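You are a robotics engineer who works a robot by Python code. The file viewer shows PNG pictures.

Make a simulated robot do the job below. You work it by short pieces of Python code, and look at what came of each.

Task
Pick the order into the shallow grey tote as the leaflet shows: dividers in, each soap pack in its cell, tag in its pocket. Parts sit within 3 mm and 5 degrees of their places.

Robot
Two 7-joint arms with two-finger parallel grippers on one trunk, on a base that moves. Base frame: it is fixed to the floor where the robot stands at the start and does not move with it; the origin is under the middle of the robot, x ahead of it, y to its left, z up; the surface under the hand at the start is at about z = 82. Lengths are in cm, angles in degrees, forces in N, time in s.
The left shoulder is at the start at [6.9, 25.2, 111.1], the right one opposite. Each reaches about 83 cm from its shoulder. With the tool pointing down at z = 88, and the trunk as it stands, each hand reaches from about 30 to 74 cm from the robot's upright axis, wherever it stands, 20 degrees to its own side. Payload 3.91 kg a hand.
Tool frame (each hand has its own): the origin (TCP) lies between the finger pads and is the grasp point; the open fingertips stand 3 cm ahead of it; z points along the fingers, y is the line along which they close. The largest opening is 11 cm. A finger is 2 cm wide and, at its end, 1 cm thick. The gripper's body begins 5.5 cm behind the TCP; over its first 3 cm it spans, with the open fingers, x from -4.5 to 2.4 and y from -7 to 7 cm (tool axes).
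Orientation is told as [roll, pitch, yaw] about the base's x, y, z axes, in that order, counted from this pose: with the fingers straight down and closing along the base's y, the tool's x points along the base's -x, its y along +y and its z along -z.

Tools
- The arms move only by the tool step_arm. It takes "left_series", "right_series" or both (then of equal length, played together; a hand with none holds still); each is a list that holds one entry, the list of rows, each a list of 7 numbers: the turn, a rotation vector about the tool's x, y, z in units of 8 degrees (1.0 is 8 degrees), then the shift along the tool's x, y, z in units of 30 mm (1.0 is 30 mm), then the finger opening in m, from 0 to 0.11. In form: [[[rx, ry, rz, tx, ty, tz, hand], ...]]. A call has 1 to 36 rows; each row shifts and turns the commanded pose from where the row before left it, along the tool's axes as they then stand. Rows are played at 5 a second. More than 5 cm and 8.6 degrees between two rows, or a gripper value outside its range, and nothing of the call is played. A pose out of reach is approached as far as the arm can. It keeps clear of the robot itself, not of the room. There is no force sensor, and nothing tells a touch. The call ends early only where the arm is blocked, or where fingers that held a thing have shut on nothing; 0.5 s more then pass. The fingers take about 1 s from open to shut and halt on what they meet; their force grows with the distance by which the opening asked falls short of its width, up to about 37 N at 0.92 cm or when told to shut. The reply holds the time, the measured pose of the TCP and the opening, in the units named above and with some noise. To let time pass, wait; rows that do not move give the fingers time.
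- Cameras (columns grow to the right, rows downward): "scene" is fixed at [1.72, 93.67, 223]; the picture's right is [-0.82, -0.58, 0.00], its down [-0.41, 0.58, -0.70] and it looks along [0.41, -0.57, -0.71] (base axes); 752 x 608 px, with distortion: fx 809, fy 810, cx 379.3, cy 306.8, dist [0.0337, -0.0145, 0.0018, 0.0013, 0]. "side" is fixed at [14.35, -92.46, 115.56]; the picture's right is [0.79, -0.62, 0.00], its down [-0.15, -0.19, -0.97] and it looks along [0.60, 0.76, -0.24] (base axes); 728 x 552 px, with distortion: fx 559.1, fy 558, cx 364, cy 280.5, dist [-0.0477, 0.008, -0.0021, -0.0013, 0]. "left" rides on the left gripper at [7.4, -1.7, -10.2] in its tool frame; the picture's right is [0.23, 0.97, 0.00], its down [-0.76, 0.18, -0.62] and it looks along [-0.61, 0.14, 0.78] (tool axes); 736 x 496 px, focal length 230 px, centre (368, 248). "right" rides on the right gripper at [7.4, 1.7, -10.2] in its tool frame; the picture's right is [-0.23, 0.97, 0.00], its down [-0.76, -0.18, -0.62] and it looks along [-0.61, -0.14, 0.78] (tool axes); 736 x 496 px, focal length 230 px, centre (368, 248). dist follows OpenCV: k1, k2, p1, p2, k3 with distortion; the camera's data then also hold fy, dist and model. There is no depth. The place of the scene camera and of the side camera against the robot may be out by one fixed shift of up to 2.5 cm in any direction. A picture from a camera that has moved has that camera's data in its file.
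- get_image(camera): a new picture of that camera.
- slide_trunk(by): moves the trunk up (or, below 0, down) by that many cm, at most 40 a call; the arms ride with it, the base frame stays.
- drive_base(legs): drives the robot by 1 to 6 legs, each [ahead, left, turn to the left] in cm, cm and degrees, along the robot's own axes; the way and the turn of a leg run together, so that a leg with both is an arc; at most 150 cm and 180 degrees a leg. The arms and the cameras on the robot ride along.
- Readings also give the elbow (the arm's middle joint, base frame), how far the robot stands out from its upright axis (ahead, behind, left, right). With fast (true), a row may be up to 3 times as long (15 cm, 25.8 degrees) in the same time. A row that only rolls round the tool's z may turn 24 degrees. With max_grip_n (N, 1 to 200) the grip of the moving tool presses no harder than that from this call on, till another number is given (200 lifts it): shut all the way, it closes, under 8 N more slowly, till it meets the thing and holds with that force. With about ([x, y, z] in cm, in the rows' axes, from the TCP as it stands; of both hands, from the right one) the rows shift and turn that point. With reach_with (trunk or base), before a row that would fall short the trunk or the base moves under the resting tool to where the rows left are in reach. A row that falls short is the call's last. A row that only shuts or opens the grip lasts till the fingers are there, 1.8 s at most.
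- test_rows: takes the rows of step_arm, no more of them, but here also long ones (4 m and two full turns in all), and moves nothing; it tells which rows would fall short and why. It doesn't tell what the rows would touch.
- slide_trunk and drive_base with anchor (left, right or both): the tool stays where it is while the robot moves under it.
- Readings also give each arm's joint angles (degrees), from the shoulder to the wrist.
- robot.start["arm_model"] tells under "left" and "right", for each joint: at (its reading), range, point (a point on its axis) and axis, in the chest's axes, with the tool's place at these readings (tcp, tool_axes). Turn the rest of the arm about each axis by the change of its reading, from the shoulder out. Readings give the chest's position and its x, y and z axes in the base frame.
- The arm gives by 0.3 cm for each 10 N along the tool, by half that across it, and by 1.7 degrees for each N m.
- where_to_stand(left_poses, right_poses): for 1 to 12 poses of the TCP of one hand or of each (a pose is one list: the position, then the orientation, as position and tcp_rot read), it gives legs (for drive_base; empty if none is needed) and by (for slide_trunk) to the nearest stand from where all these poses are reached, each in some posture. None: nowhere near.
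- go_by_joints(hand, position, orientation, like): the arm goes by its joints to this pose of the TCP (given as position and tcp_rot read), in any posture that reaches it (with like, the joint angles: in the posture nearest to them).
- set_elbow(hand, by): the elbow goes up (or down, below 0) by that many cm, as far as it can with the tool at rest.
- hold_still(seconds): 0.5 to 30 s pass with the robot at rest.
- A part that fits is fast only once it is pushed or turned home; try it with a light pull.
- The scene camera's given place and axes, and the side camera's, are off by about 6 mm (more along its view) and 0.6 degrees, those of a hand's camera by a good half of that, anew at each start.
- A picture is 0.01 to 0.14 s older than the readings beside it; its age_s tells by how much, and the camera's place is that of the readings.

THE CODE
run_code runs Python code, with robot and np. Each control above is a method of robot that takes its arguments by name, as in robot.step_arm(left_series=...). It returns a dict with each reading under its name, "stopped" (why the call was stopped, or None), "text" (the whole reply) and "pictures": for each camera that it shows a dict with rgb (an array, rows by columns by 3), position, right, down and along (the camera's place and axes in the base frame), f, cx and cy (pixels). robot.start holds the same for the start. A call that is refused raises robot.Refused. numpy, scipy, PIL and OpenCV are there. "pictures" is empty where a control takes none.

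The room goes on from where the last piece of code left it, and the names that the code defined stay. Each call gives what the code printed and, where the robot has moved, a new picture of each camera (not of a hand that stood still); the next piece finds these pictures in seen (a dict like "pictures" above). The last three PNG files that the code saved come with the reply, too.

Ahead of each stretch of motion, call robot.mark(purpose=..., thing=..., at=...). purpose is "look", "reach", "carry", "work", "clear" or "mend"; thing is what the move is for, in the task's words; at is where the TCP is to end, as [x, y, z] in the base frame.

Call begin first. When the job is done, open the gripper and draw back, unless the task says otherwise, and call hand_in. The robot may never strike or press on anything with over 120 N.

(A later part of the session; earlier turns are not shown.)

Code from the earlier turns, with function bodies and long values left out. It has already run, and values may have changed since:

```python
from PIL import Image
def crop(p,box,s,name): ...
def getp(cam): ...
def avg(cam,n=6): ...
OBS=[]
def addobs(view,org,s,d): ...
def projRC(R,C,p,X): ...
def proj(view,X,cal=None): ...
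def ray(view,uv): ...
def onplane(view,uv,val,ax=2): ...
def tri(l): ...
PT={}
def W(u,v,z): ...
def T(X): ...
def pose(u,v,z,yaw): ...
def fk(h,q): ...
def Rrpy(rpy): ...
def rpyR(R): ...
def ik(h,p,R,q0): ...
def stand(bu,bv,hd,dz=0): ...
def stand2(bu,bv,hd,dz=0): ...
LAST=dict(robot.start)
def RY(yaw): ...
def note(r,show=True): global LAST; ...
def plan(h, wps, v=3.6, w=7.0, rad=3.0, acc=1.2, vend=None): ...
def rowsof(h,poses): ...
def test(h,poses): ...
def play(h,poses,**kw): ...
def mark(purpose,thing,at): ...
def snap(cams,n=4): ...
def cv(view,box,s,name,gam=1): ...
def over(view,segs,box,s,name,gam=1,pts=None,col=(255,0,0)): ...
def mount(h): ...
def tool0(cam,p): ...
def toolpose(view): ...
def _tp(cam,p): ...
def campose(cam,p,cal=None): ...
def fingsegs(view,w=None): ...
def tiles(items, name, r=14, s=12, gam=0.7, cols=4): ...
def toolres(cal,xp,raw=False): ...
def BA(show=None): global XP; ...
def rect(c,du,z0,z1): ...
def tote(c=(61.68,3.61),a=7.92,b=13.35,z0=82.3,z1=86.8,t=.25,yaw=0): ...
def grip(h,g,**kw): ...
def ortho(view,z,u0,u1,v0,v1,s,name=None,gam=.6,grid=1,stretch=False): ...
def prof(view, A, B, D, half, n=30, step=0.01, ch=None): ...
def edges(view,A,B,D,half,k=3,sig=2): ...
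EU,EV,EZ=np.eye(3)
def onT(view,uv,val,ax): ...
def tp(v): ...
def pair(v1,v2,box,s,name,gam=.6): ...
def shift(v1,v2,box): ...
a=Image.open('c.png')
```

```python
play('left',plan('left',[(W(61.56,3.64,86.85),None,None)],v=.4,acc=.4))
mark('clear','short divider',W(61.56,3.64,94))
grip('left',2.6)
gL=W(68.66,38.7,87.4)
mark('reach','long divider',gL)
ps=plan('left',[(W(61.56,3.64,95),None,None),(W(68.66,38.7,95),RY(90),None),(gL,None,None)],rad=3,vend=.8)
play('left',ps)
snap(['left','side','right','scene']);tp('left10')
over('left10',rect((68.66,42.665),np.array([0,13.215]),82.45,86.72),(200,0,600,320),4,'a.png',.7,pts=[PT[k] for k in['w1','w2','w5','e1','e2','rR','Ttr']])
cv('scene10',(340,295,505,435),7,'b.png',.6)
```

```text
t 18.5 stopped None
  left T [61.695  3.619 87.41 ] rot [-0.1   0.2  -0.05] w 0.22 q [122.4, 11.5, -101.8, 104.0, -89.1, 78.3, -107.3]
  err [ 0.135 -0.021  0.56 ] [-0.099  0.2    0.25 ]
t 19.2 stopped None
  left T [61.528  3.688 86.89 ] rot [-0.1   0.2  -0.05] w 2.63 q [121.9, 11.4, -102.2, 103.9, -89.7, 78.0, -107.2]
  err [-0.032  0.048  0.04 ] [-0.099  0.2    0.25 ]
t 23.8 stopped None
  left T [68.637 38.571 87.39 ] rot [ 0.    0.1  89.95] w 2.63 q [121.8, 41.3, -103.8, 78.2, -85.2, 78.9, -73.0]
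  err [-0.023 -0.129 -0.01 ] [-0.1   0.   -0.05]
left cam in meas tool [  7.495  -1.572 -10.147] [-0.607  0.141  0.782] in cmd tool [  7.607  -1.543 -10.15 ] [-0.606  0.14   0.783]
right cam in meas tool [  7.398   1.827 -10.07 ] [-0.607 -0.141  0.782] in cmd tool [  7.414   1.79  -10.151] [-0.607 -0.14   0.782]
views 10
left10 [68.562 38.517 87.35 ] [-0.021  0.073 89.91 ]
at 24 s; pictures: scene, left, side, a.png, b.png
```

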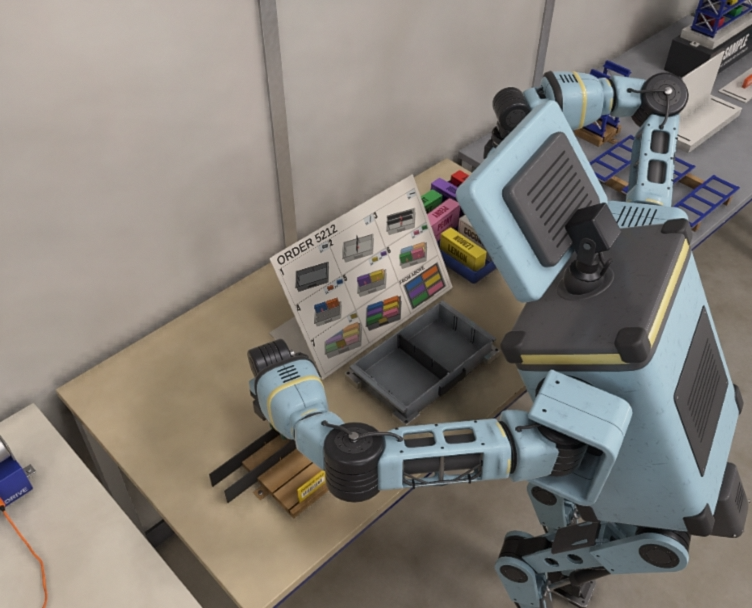

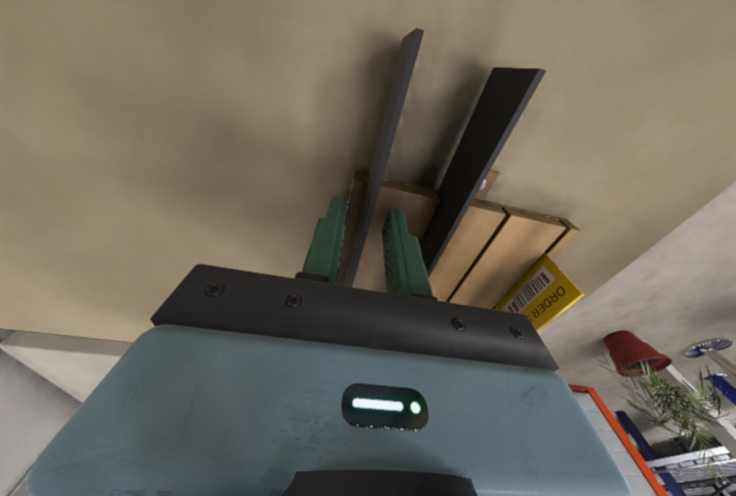

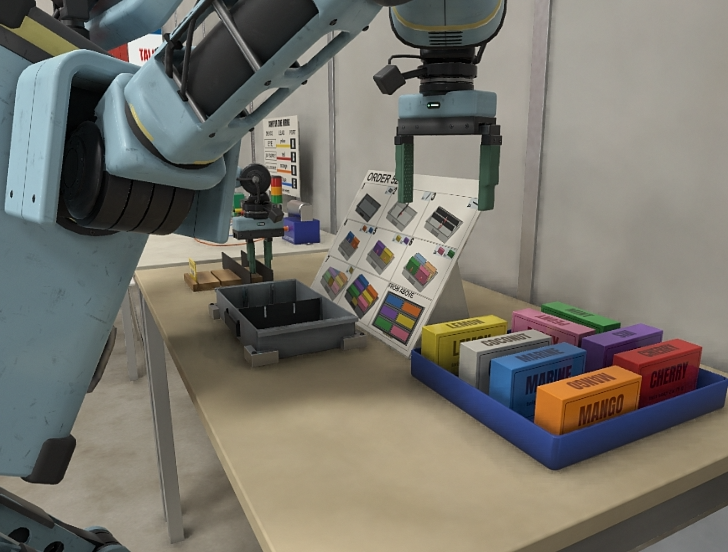

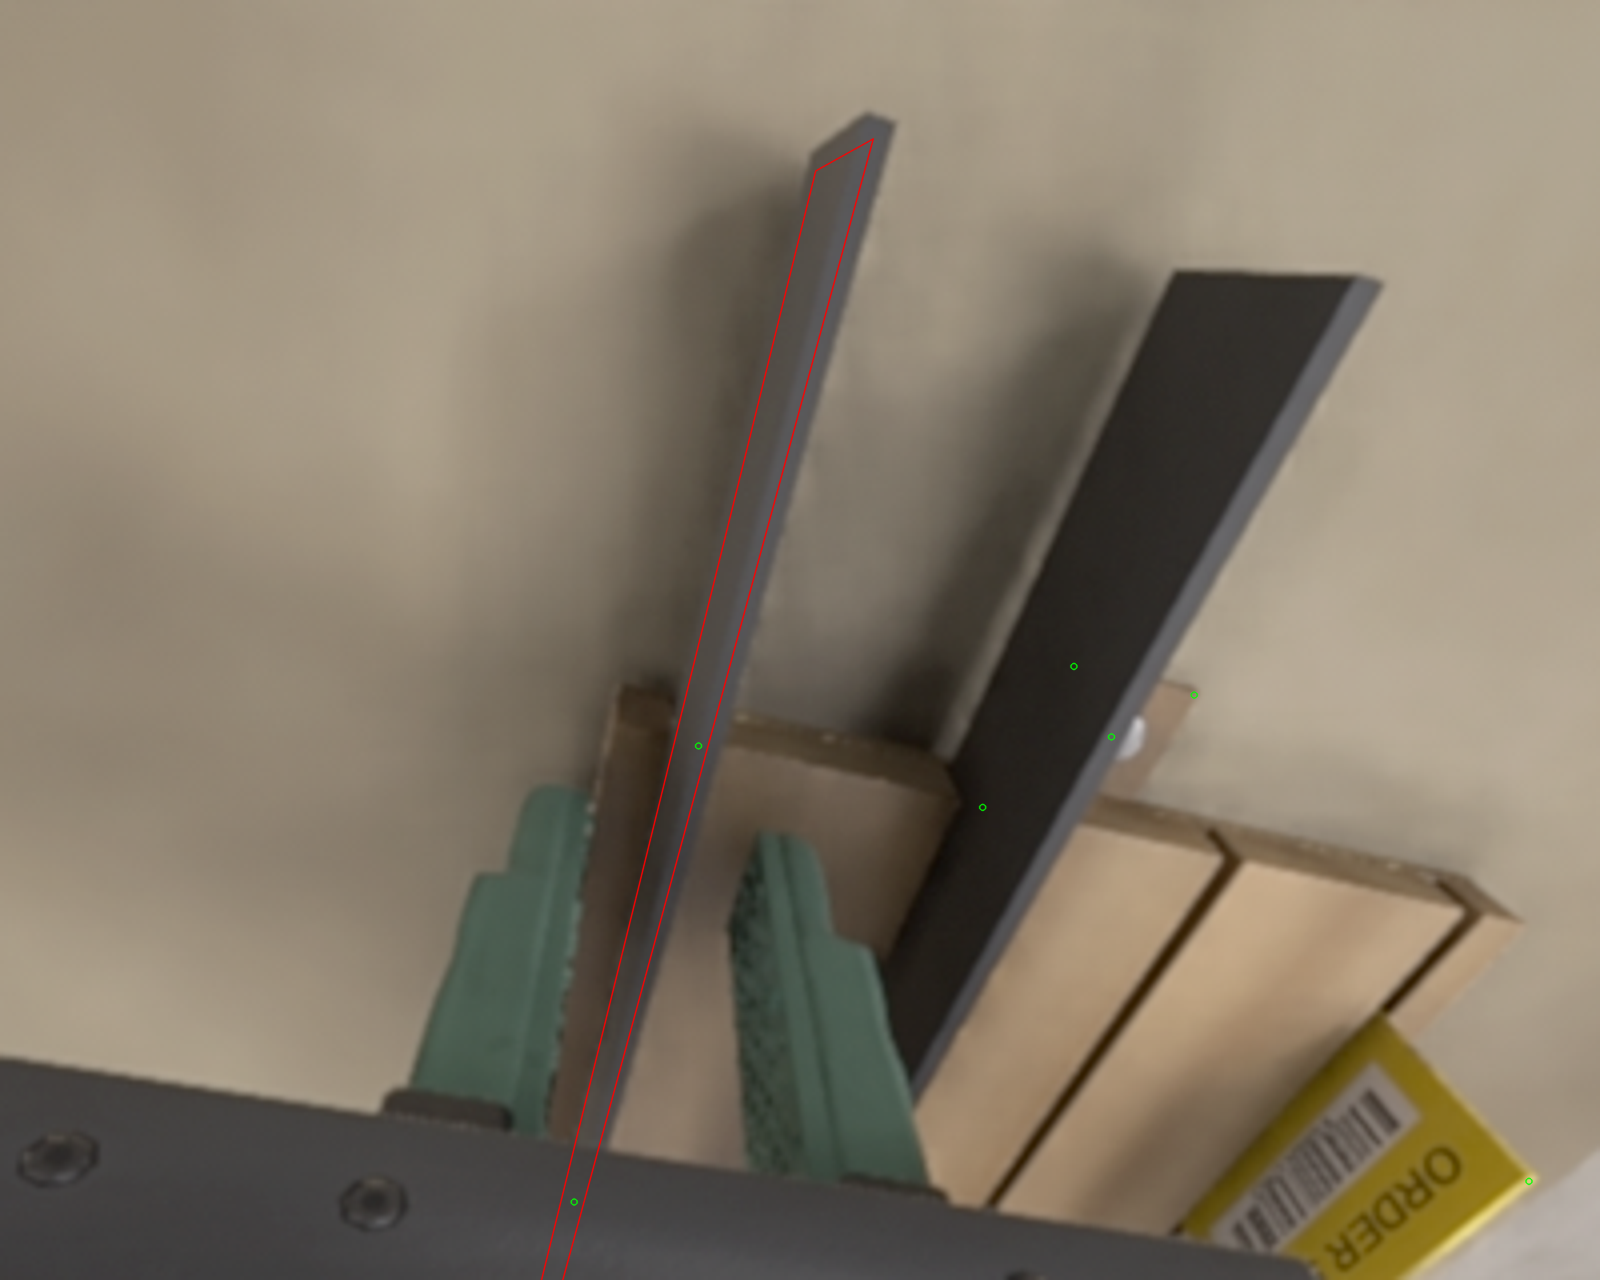

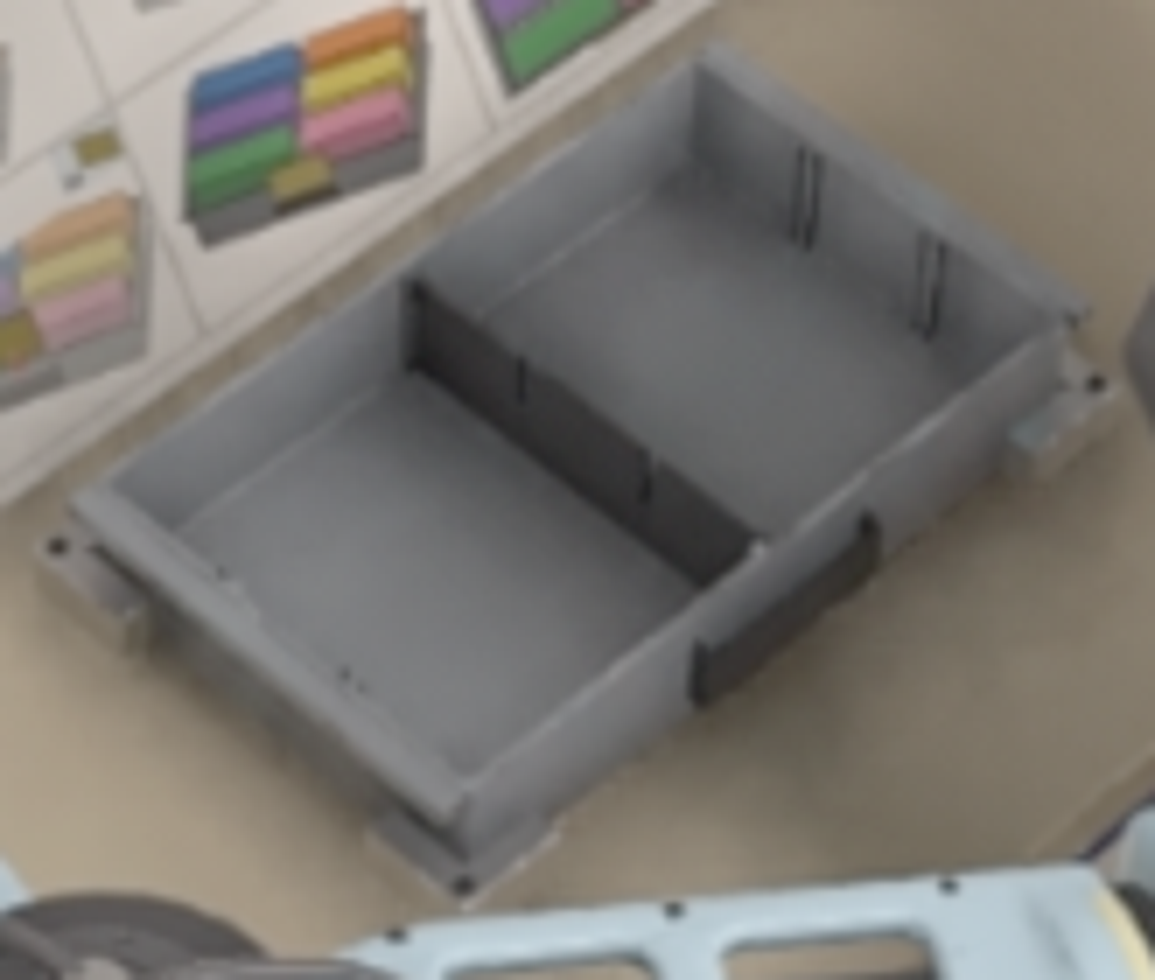

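```python
grip('left',0)
assert LAST['left_width']<0.8
snap(['left'])
mark('carry','long divider',W(64.28,-.345,87.3))
play('left',plan('left',[(W(68.66,38.7,95.5),None,None),(W(64.28,-.345,95.5),RY(89.9),None),(W(64.28,-.345,92.8),None,None)],rad=2.5,vend=.7))
snap(['left','side','right']);tp('left12')
print('slip',shift('left11','left12',(400,22,430,50)))
_=ortho('left12',87.1,52,71,-12,19,50,'b.png')
pair('left11','left12',(370,5,460,100),8,'a.png')
cv('right12',(500,0,736,190),6,'c.png',.6)
```

```text
t 24.3 stopped None
  left T [68.647 38.573 87.38 ] rot [ 0.    0.1  89.95] w 0.2 q [121.8, 41.3, -103.8, 78.2, -85.2, 78.9, -73.0]
  err [-0.013 -0.127 -0.02 ] [-0.1   0.   -0.05]
left cam in meas tool [  7.495  -1.572 -10.147] [-0.607  0.141  0.782] in cmd tool [  7.606  -1.552 -10.14 ] [-0.606  0.14   0.783]
views 11
t 28.4 stopped None
  left T [64.135 -0.385 93.04 ] rot [ 0.    0.1  89.95] w 0.22 q [129.3, 4.0, -99.6, 95.4, -80.4, 80.2, -19.6]
  err [-0.145 -0.04   0.24 ] [-0.1   0.    0.05]
left cam in meas tool [  7.291  -1.573 -10.127] [-0.607  0.142  0.782] in cmd tool [  7.312  -1.434 -10.38 ] [-0.605  0.143  0.783]
right cam in meas tool [  7.398   1.827 -10.08 ] [-0.607 -0.141  0.782] in cmd tool [  7.414   1.79  -10.151] [-0.607 -0.14   0.782]
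views 12
left12 [64.056 -0.339 92.989] [ 0.012  0.089 89.936]
slip (array([ 2.593, -3.36 ]), 0.69)
at 28 s; pictures: scene, left, side, b.png, a.png, c.png
```

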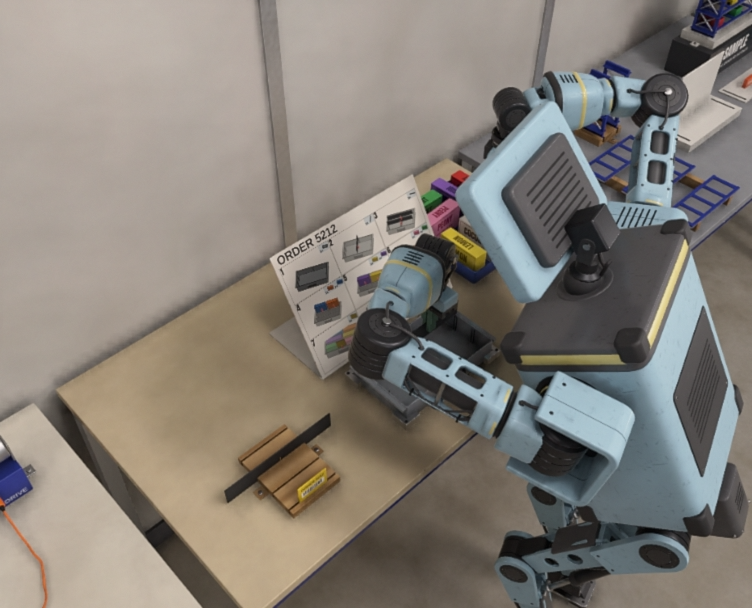

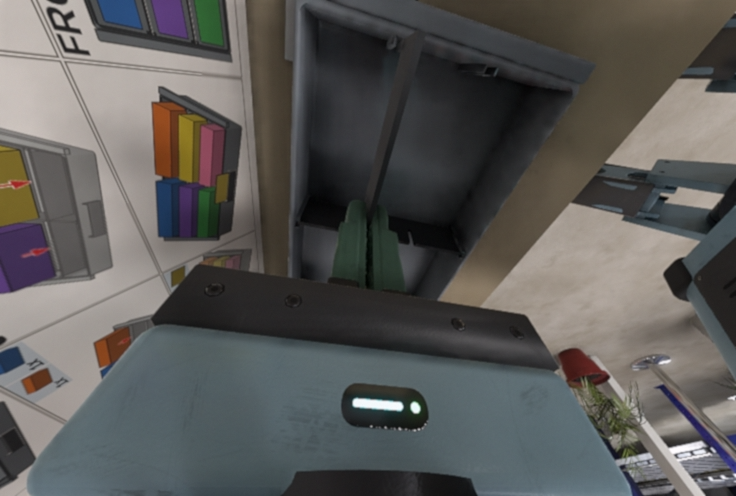

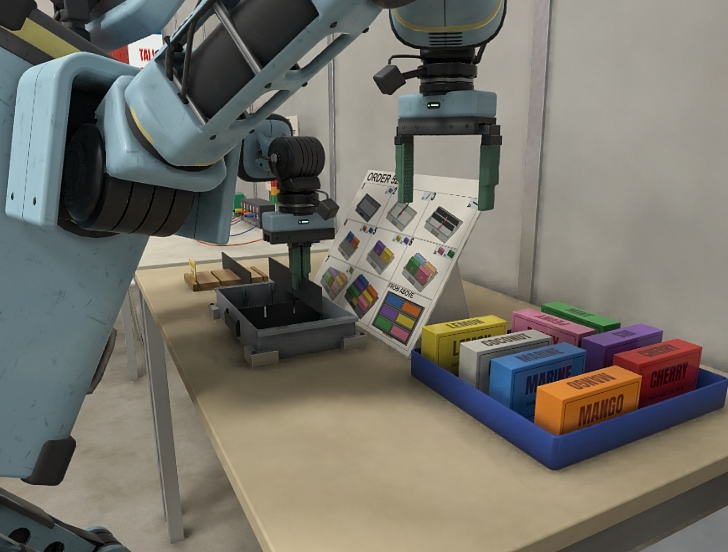

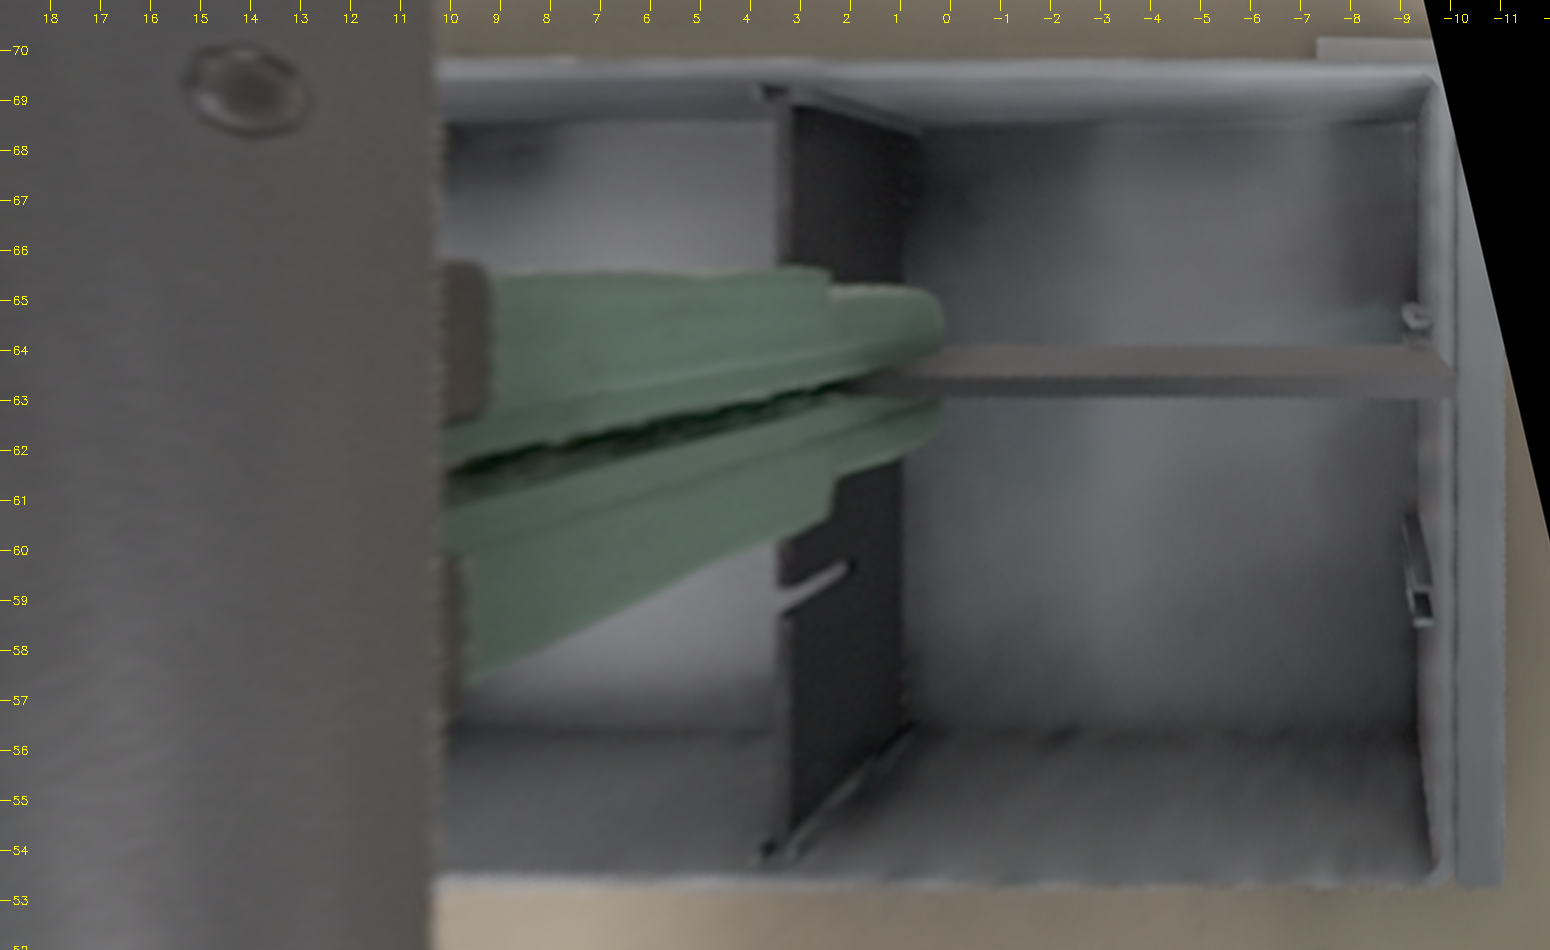

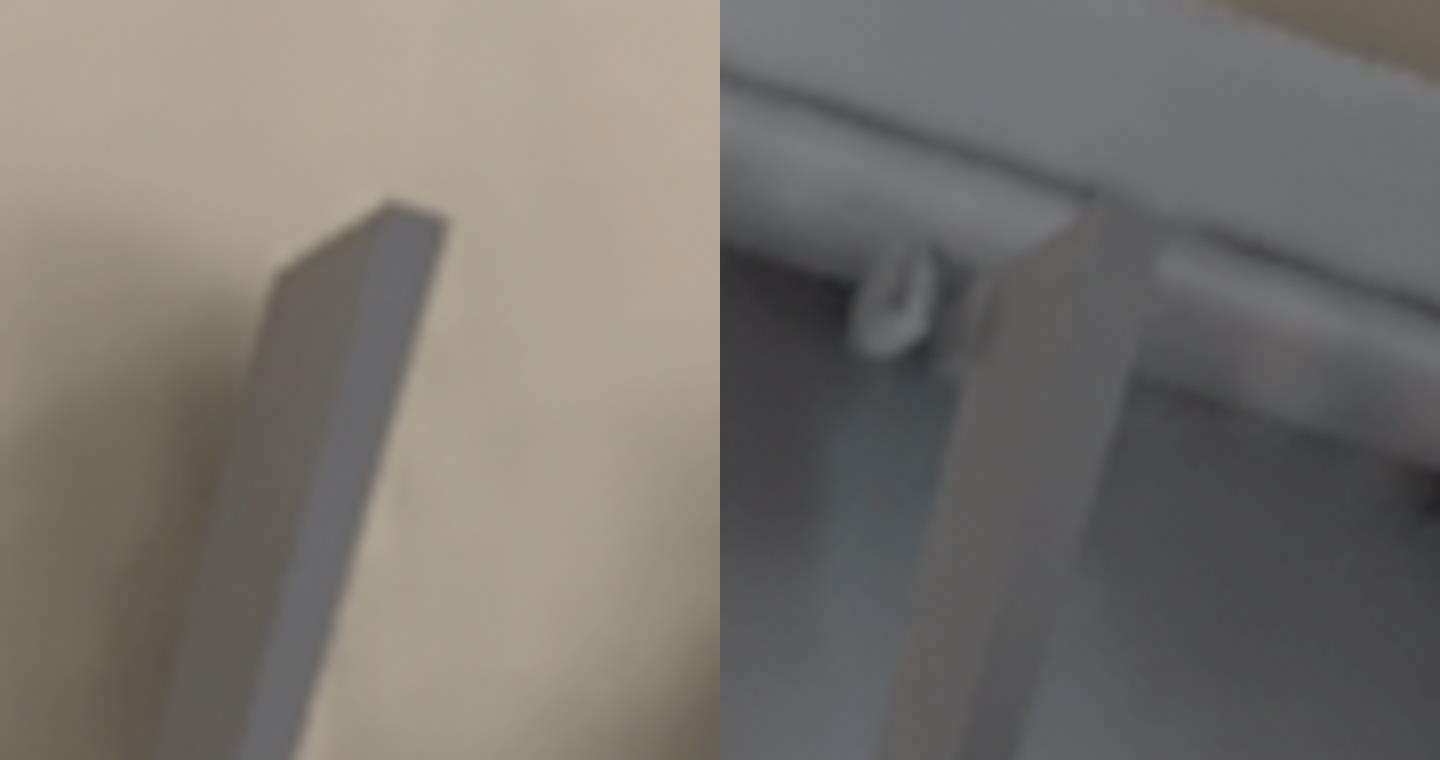

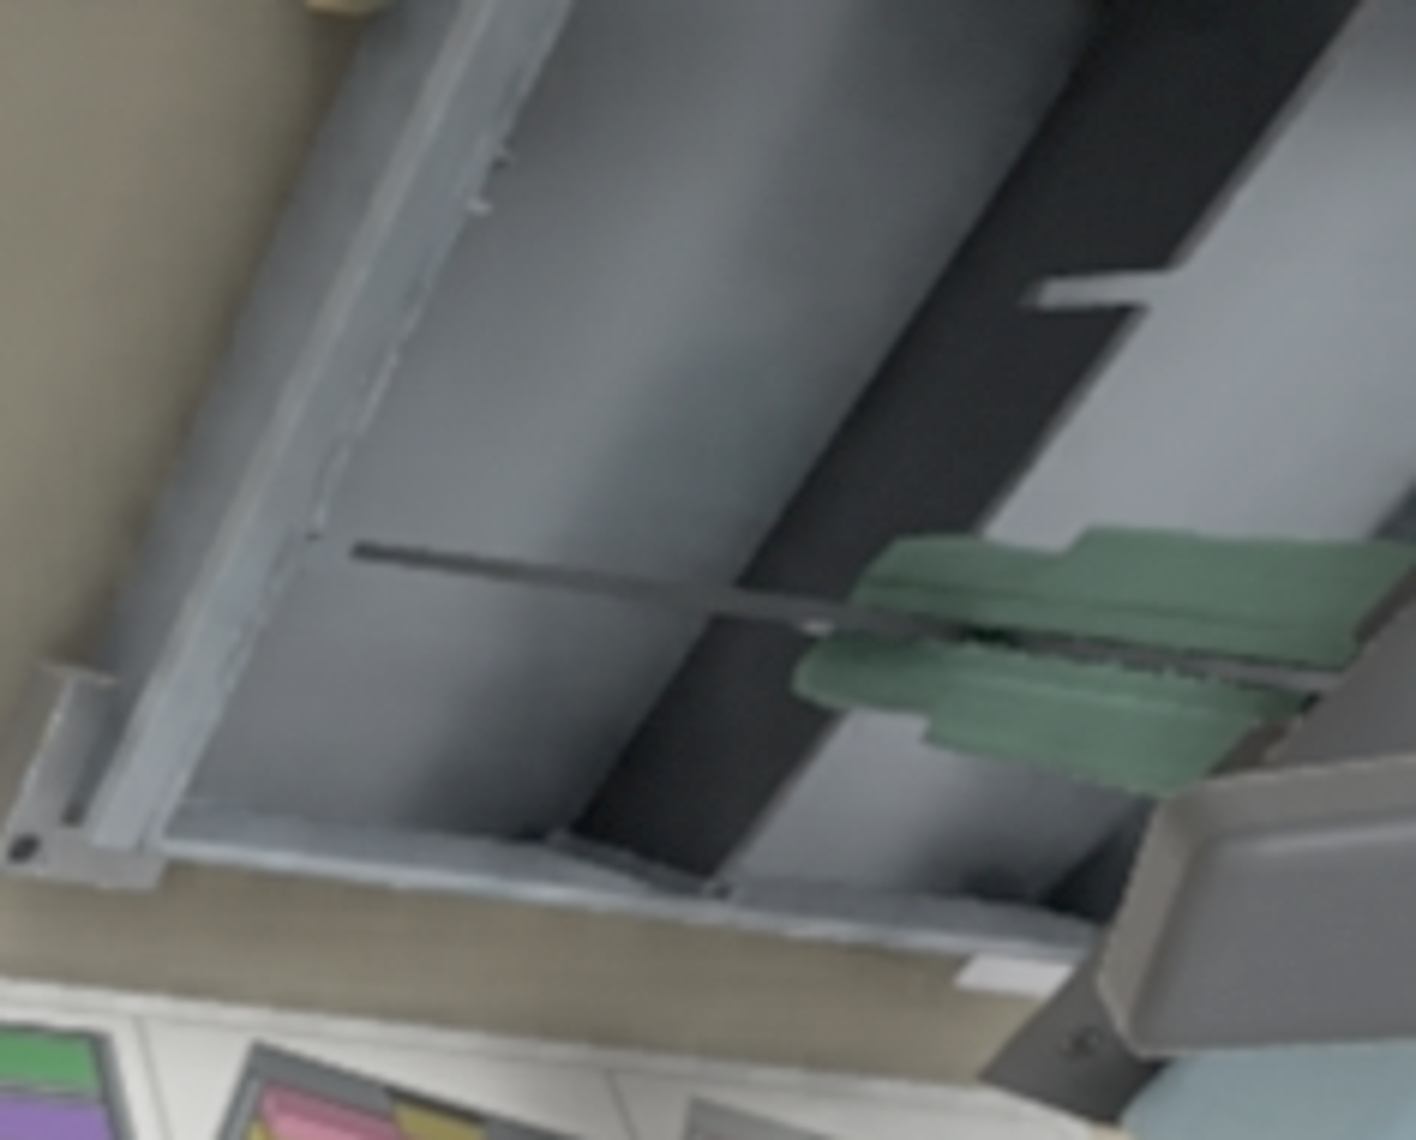

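```python
def longmeas(view,uc):
    t=T(toolpose(view)[0]);z=87.1;zb=t[2]-4.92;zt=t[2]-.67
    for v in (-7,-2,1.5,6,8.5): print(v,'back',edges(view,(69.85,v-1,z),(69.85,v+1,z),EU,.3,1),'front',edges(view,(53.3,v-1,z),(53.3,v+1,z),EU,.3,1))
    for u in (55,57,61.5,66.5): print(u,'side',edges(view,(u-.8,-10.3,z),(u+.8,-10.3,z),EV,1.1,5))
    for v in (-8,-5,-1.5): print(v,'div bottom(+u face)',edges(view,(t[0]+.15,v-.8,zb),(t[0]+.15,v+.8,zb),EU,.15,1),'top(-u face)',edges(view,(t[0]-.15,v-.8,zt),(t[0]-.15,v+.8,zt),EU,.12,1))
    return zb,zt
zb,zt=longmeas('left12',64.33)
print('end bottom',onT('left12',(370+274/8,5+273/8),zb,2),'top',onT('left12',(370+421/8,5+207/8),zt,2))
print('in rack bottom',onT('left11',(370+274/8,5+273/8),82.43,2),'top',onT('left11',(370+421/8,5+207/8),86.68,2))
print('right cam', onT('right2',(500+352/6,548/6),88.1,2),onT('right2',(500+1330/6,683/6),92.3,2),onT('right2',(500+322/6,530/6),86.8,2),onT('right2',(500+299/6,571/6),86.8,2))
_=ortho('left12',86.8,57.5,66,-11.3,-8,170,'b.png',stretch=True,grid=.5)
over('side12',rect((64.33,3.64),np.array([0,13.24]),88.1,92.35)+tote((61.64,3.64),7.9,13.33,82.35,87.1,.35),(245,245,345,335),12,'a.png',.6)
```

```text
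-7 back [(69.72, -3.4)] front [(53.43, -0.8)]
-2 back [(69.8, -4.1)] front [(53.33, -1.4)]
1.5 back [(69.77, -2.5)] front [(53.41, -1.6)]
6 back [(69.8, -2.0)] front [(53.45, -2.8)]
8.5 back [(69.84, -2.8)] front [(53.48, -3.6)]
55 side [(-11.11, 1.7), (-10.18, -2.5), (-10.06, 2.5), (-9.69, -1.7), (-9.55, -2.7)]
57 side [(-11.1, 3.0), (-10.16, -2.6), (-10.03, 2.6), (-9.52, -1.8), (-9.37, -2.9)]
61.5 side [(-11.1, 4.1), (-10.17, -4.0), (-10.06, 3.6), (-9.82, -1.8), (-9.37, -2.3)]
66.5 side [(-10.61, 3.7), (-10.52, 3.8), (-10.43, 3.9), (-10.17, -4.8), (-10.07, 4.2)]
-8 div bottom(+u face) [(64.2, -0.8)] top(-u face) [(63.91, -0.4)]
-5 div bottom(+u face) [(64.19, 1.9)] top(-u face) [(63.9, -5.1)]
-1.5 div bottom(+u face) [(64.2, -0.9)] top(-u face) [(63.92, -1.8)]
end bottom [64.181 -9.54  88.069] top [64.039 -9.54  92.319]
in rack bottom [68.698 29.32  82.43 ] top [68.553 29.319 86.68 ]
right cam [64.134 -9.431 88.1  ] [64.154  5.739 92.3  ] [63.918 -9.304 86.8  ] [64.602 -9.354 86.8  ]
at 28 s; pictures: b.png, a.png
```

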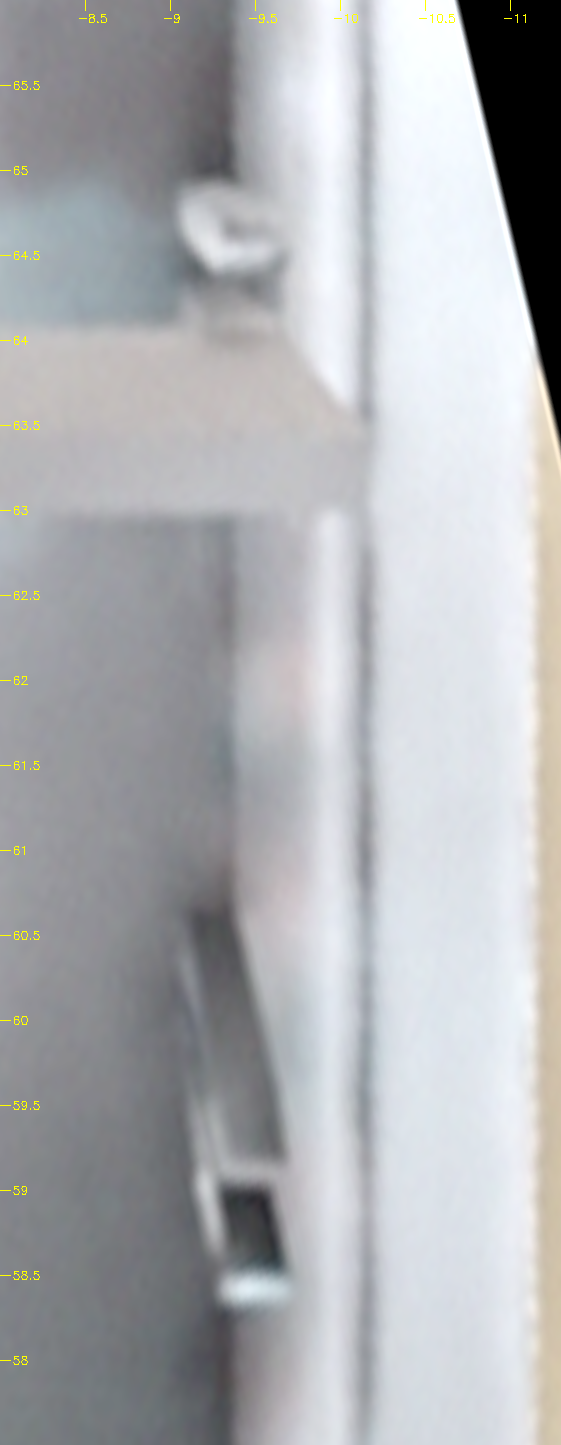

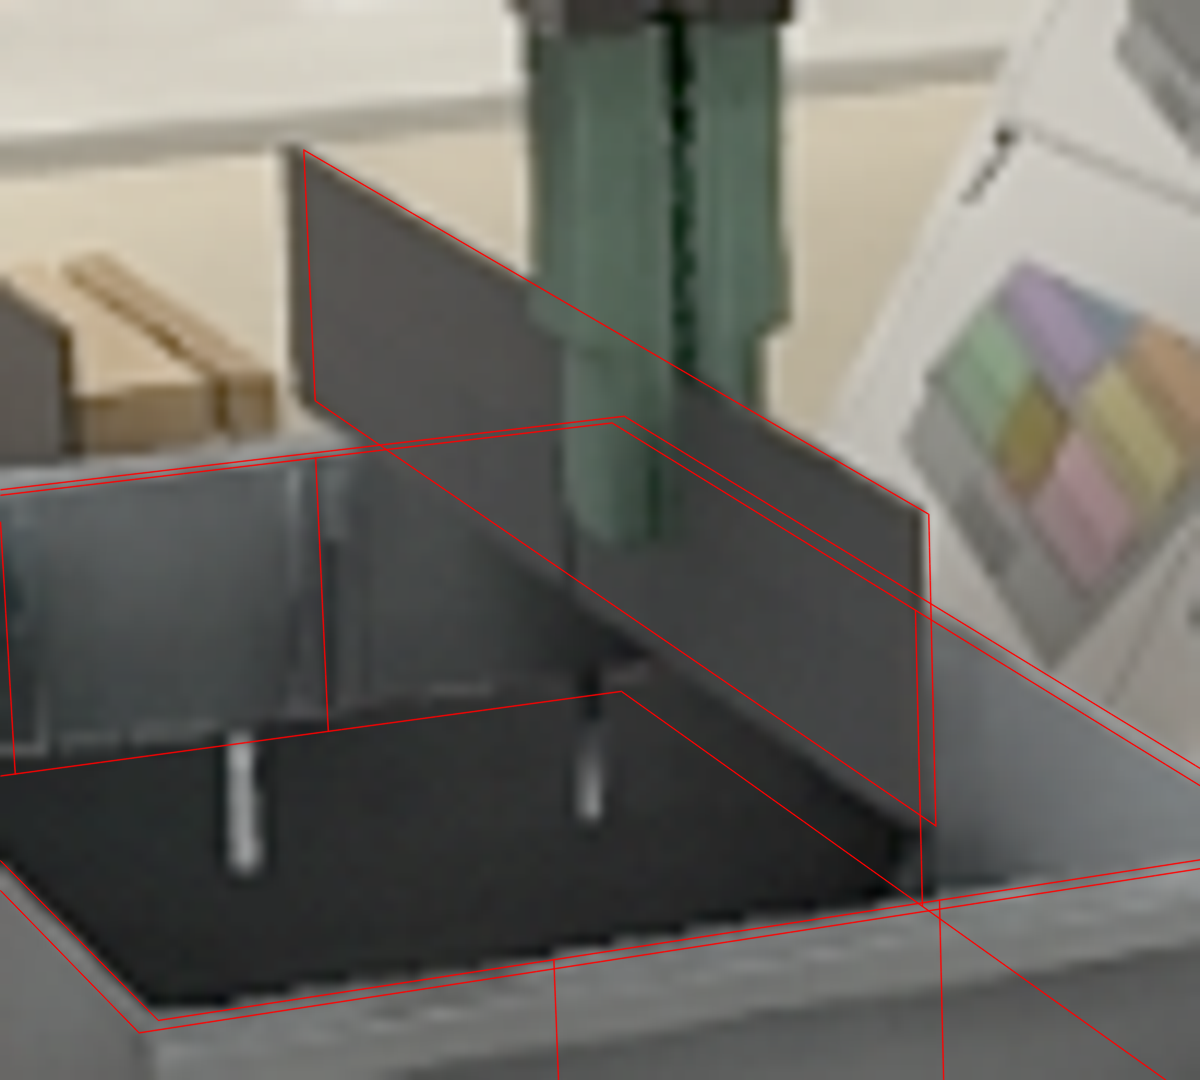

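```python
play('left',plan('left',[(W(64.44,-.39,92.3),None,None),(W(64.44,-.39,90.8),None,None)],v=.7,rad=.2,acc=.5))
snap(['left','side','right']);tp('left13')
pair('left11','left13',(370,5,460,100),8,'a.png')
cv('right13',(500,40,736,190),6,'c.png',.6)
over('side13',rect((64.33,3.64),np.array([0,13.24]),86.1,90.35),(245,245,345,335),10,'b.png',.6)
```

```text
t 29.8 stopped None
  left T [64.439 -0.529 90.71 ] rot [ 0.    0.1  89.95] w 0.22 q [128.0, 3.3, -101.9, 94.7, -81.7, 78.0, -19.7]
  err [-0.001 -0.139 -0.09 ] [-0.1   0.    0.05]
left cam in meas tool [  7.391  -1.582 -10.507] [-0.606  0.143  0.782] in cmd tool [  7.511  -1.588 -10.43 ] [-0.605  0.143  0.783]
right cam in meas tool [  7.399   1.817 -10.08 ] [-0.607 -0.141  0.782] in cmd tool [  7.414   1.79  -10.151] [-0.607 -0.14   0.782]
views 13
left13 [64.363 -0.535 90.848] [ 0.06   0.12  89.898]
at 30 s; pictures: scene, left, side, a.png, c.png, b.png
```

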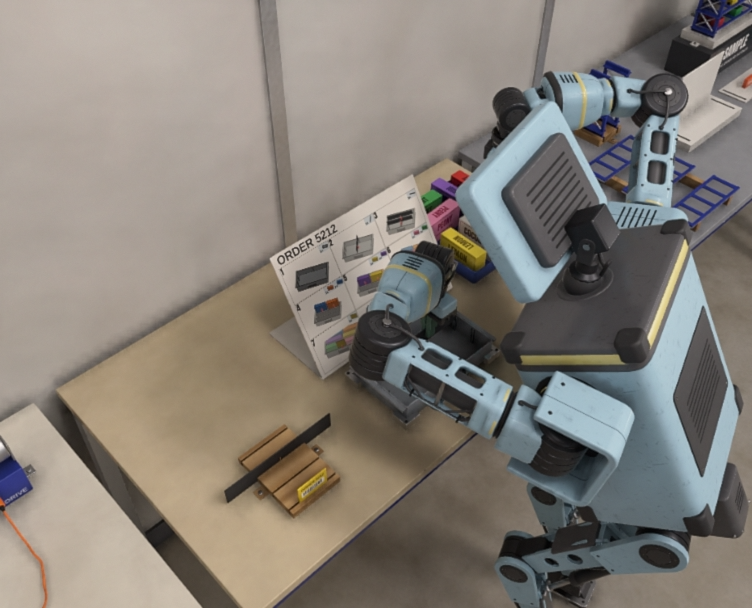

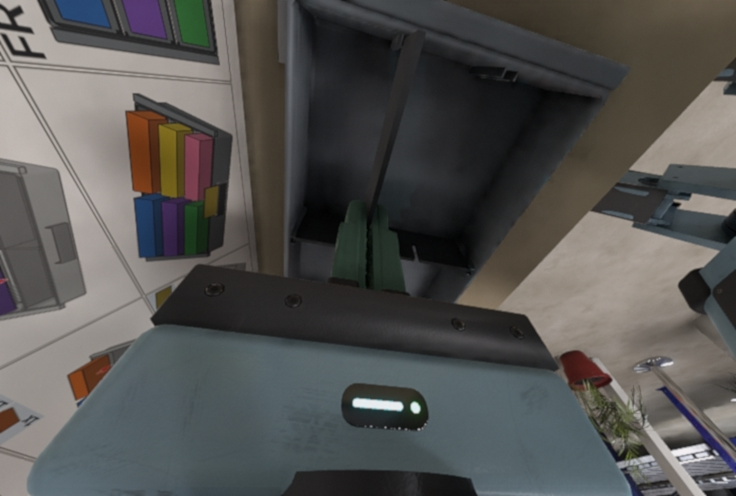

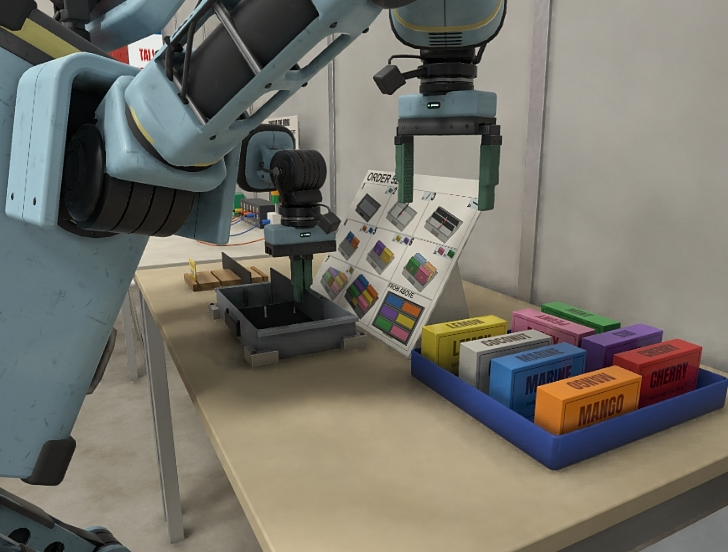

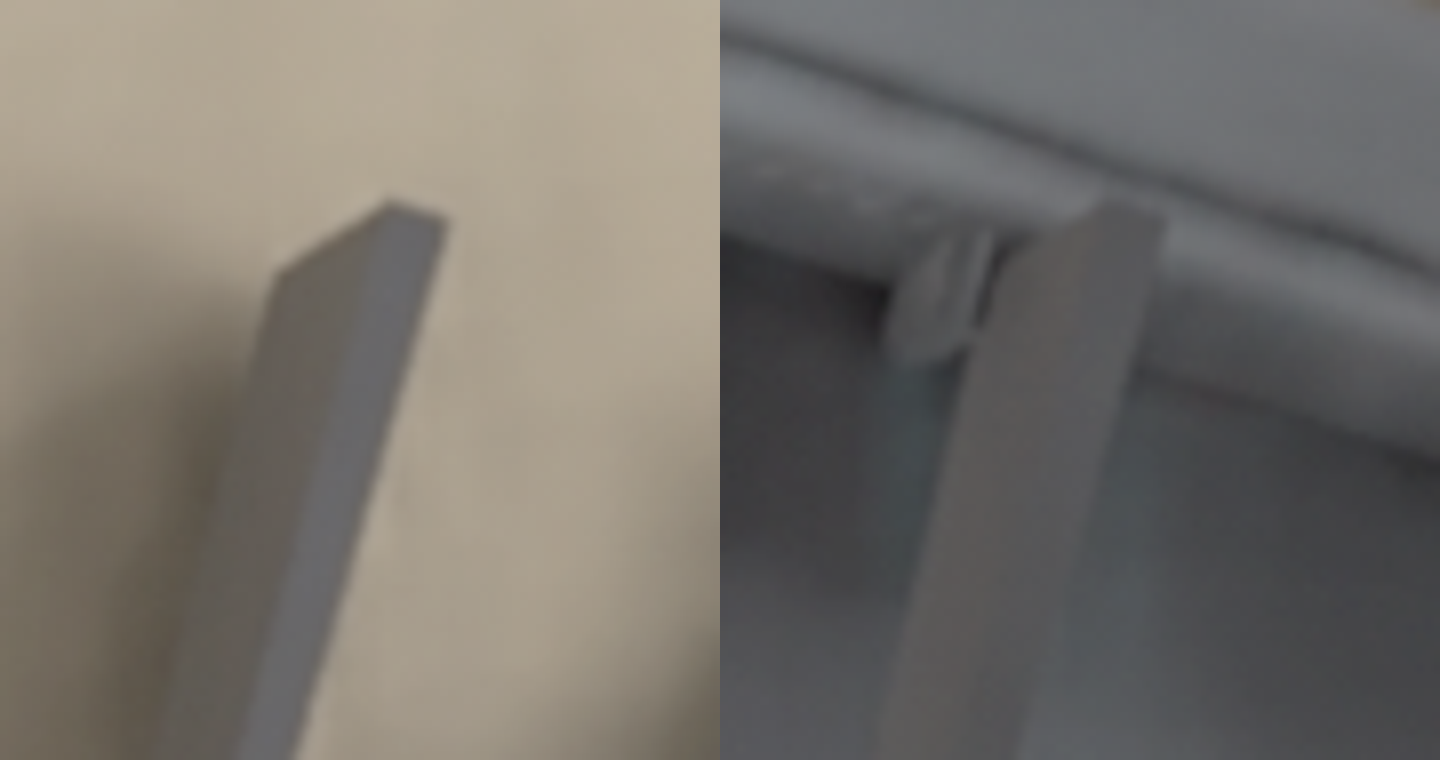

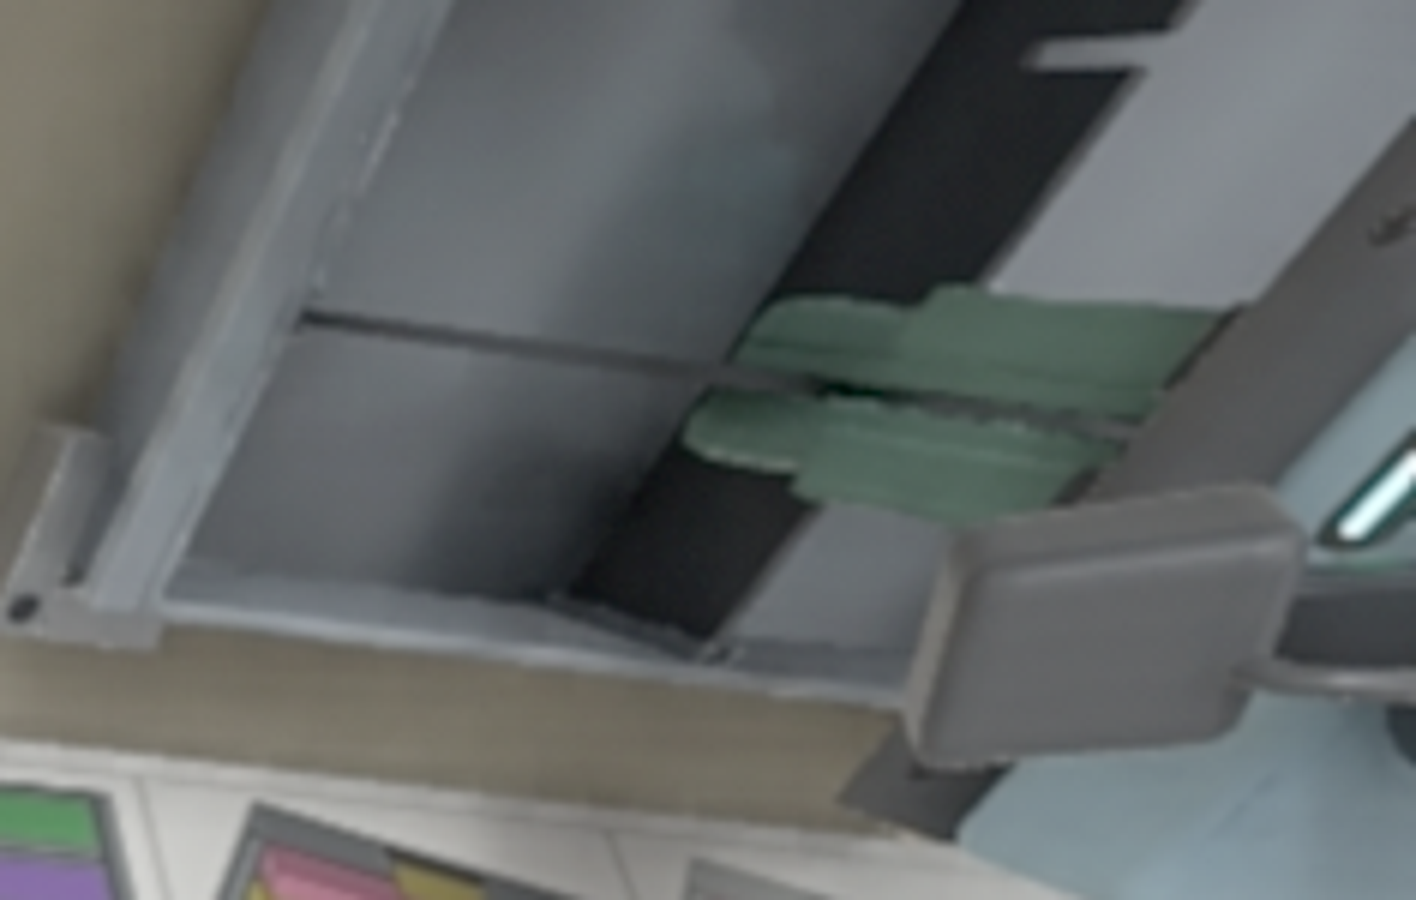

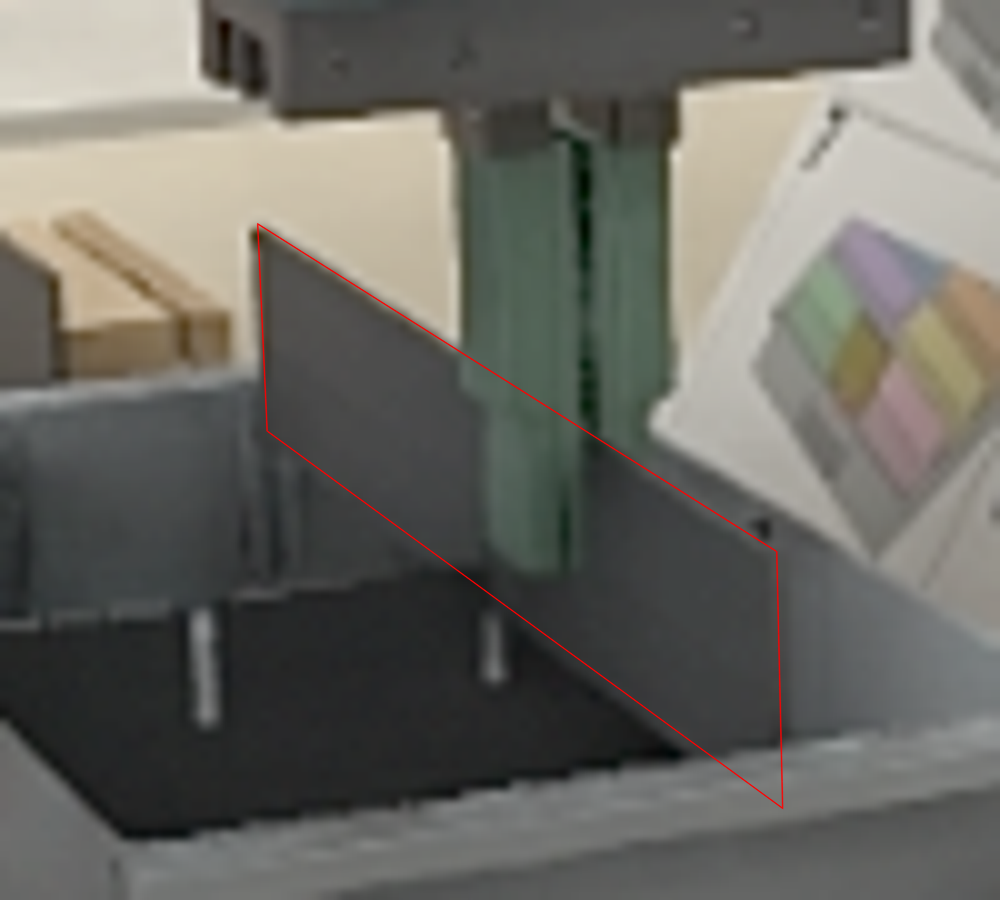

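```python
play('left',plan('left',[(W(64.42,-.37,86.85),None,None)],v=.9,acc=.6,vend=.25))
snap(['left','side','right']);tp('left14')
pair('left11','left14',(370,5,460,100),8,'a.png')
over('side14',rect((64.33,3.64),np.array([0,13.24]),82.4,86.65),(245,255,345,345),10,'b.png',.6)
```

```text
t 31.3 stopped None
  left T [64.492 -0.437 87.32 ] rot [-0.1   0.1  89.95] w 0.22 q [124.7, 2.7, -104.4, 93.9, -85.1, 75.4, -19.3]
  err [ 0.072 -0.067  0.47 ] [-0.1  -0.1   0.05]
left cam in meas tool [  7.25   -1.593 -10.255] [-0.606  0.142  0.782] in cmd tool [  7.297  -1.653 -10.74 ] [-0.605  0.141  0.784]
right cam in meas tool [  7.391   1.819 -10.083] [-0.606 -0.141  0.783] in cmd tool [  7.481   1.819 -10.181] [-0.608 -0.14   0.782]
views 14
left14 [64.423 -0.372 87.332] [-0.069  0.112 89.909]
at 31 s; pictures: scene, left, side, a.png, b.png
```

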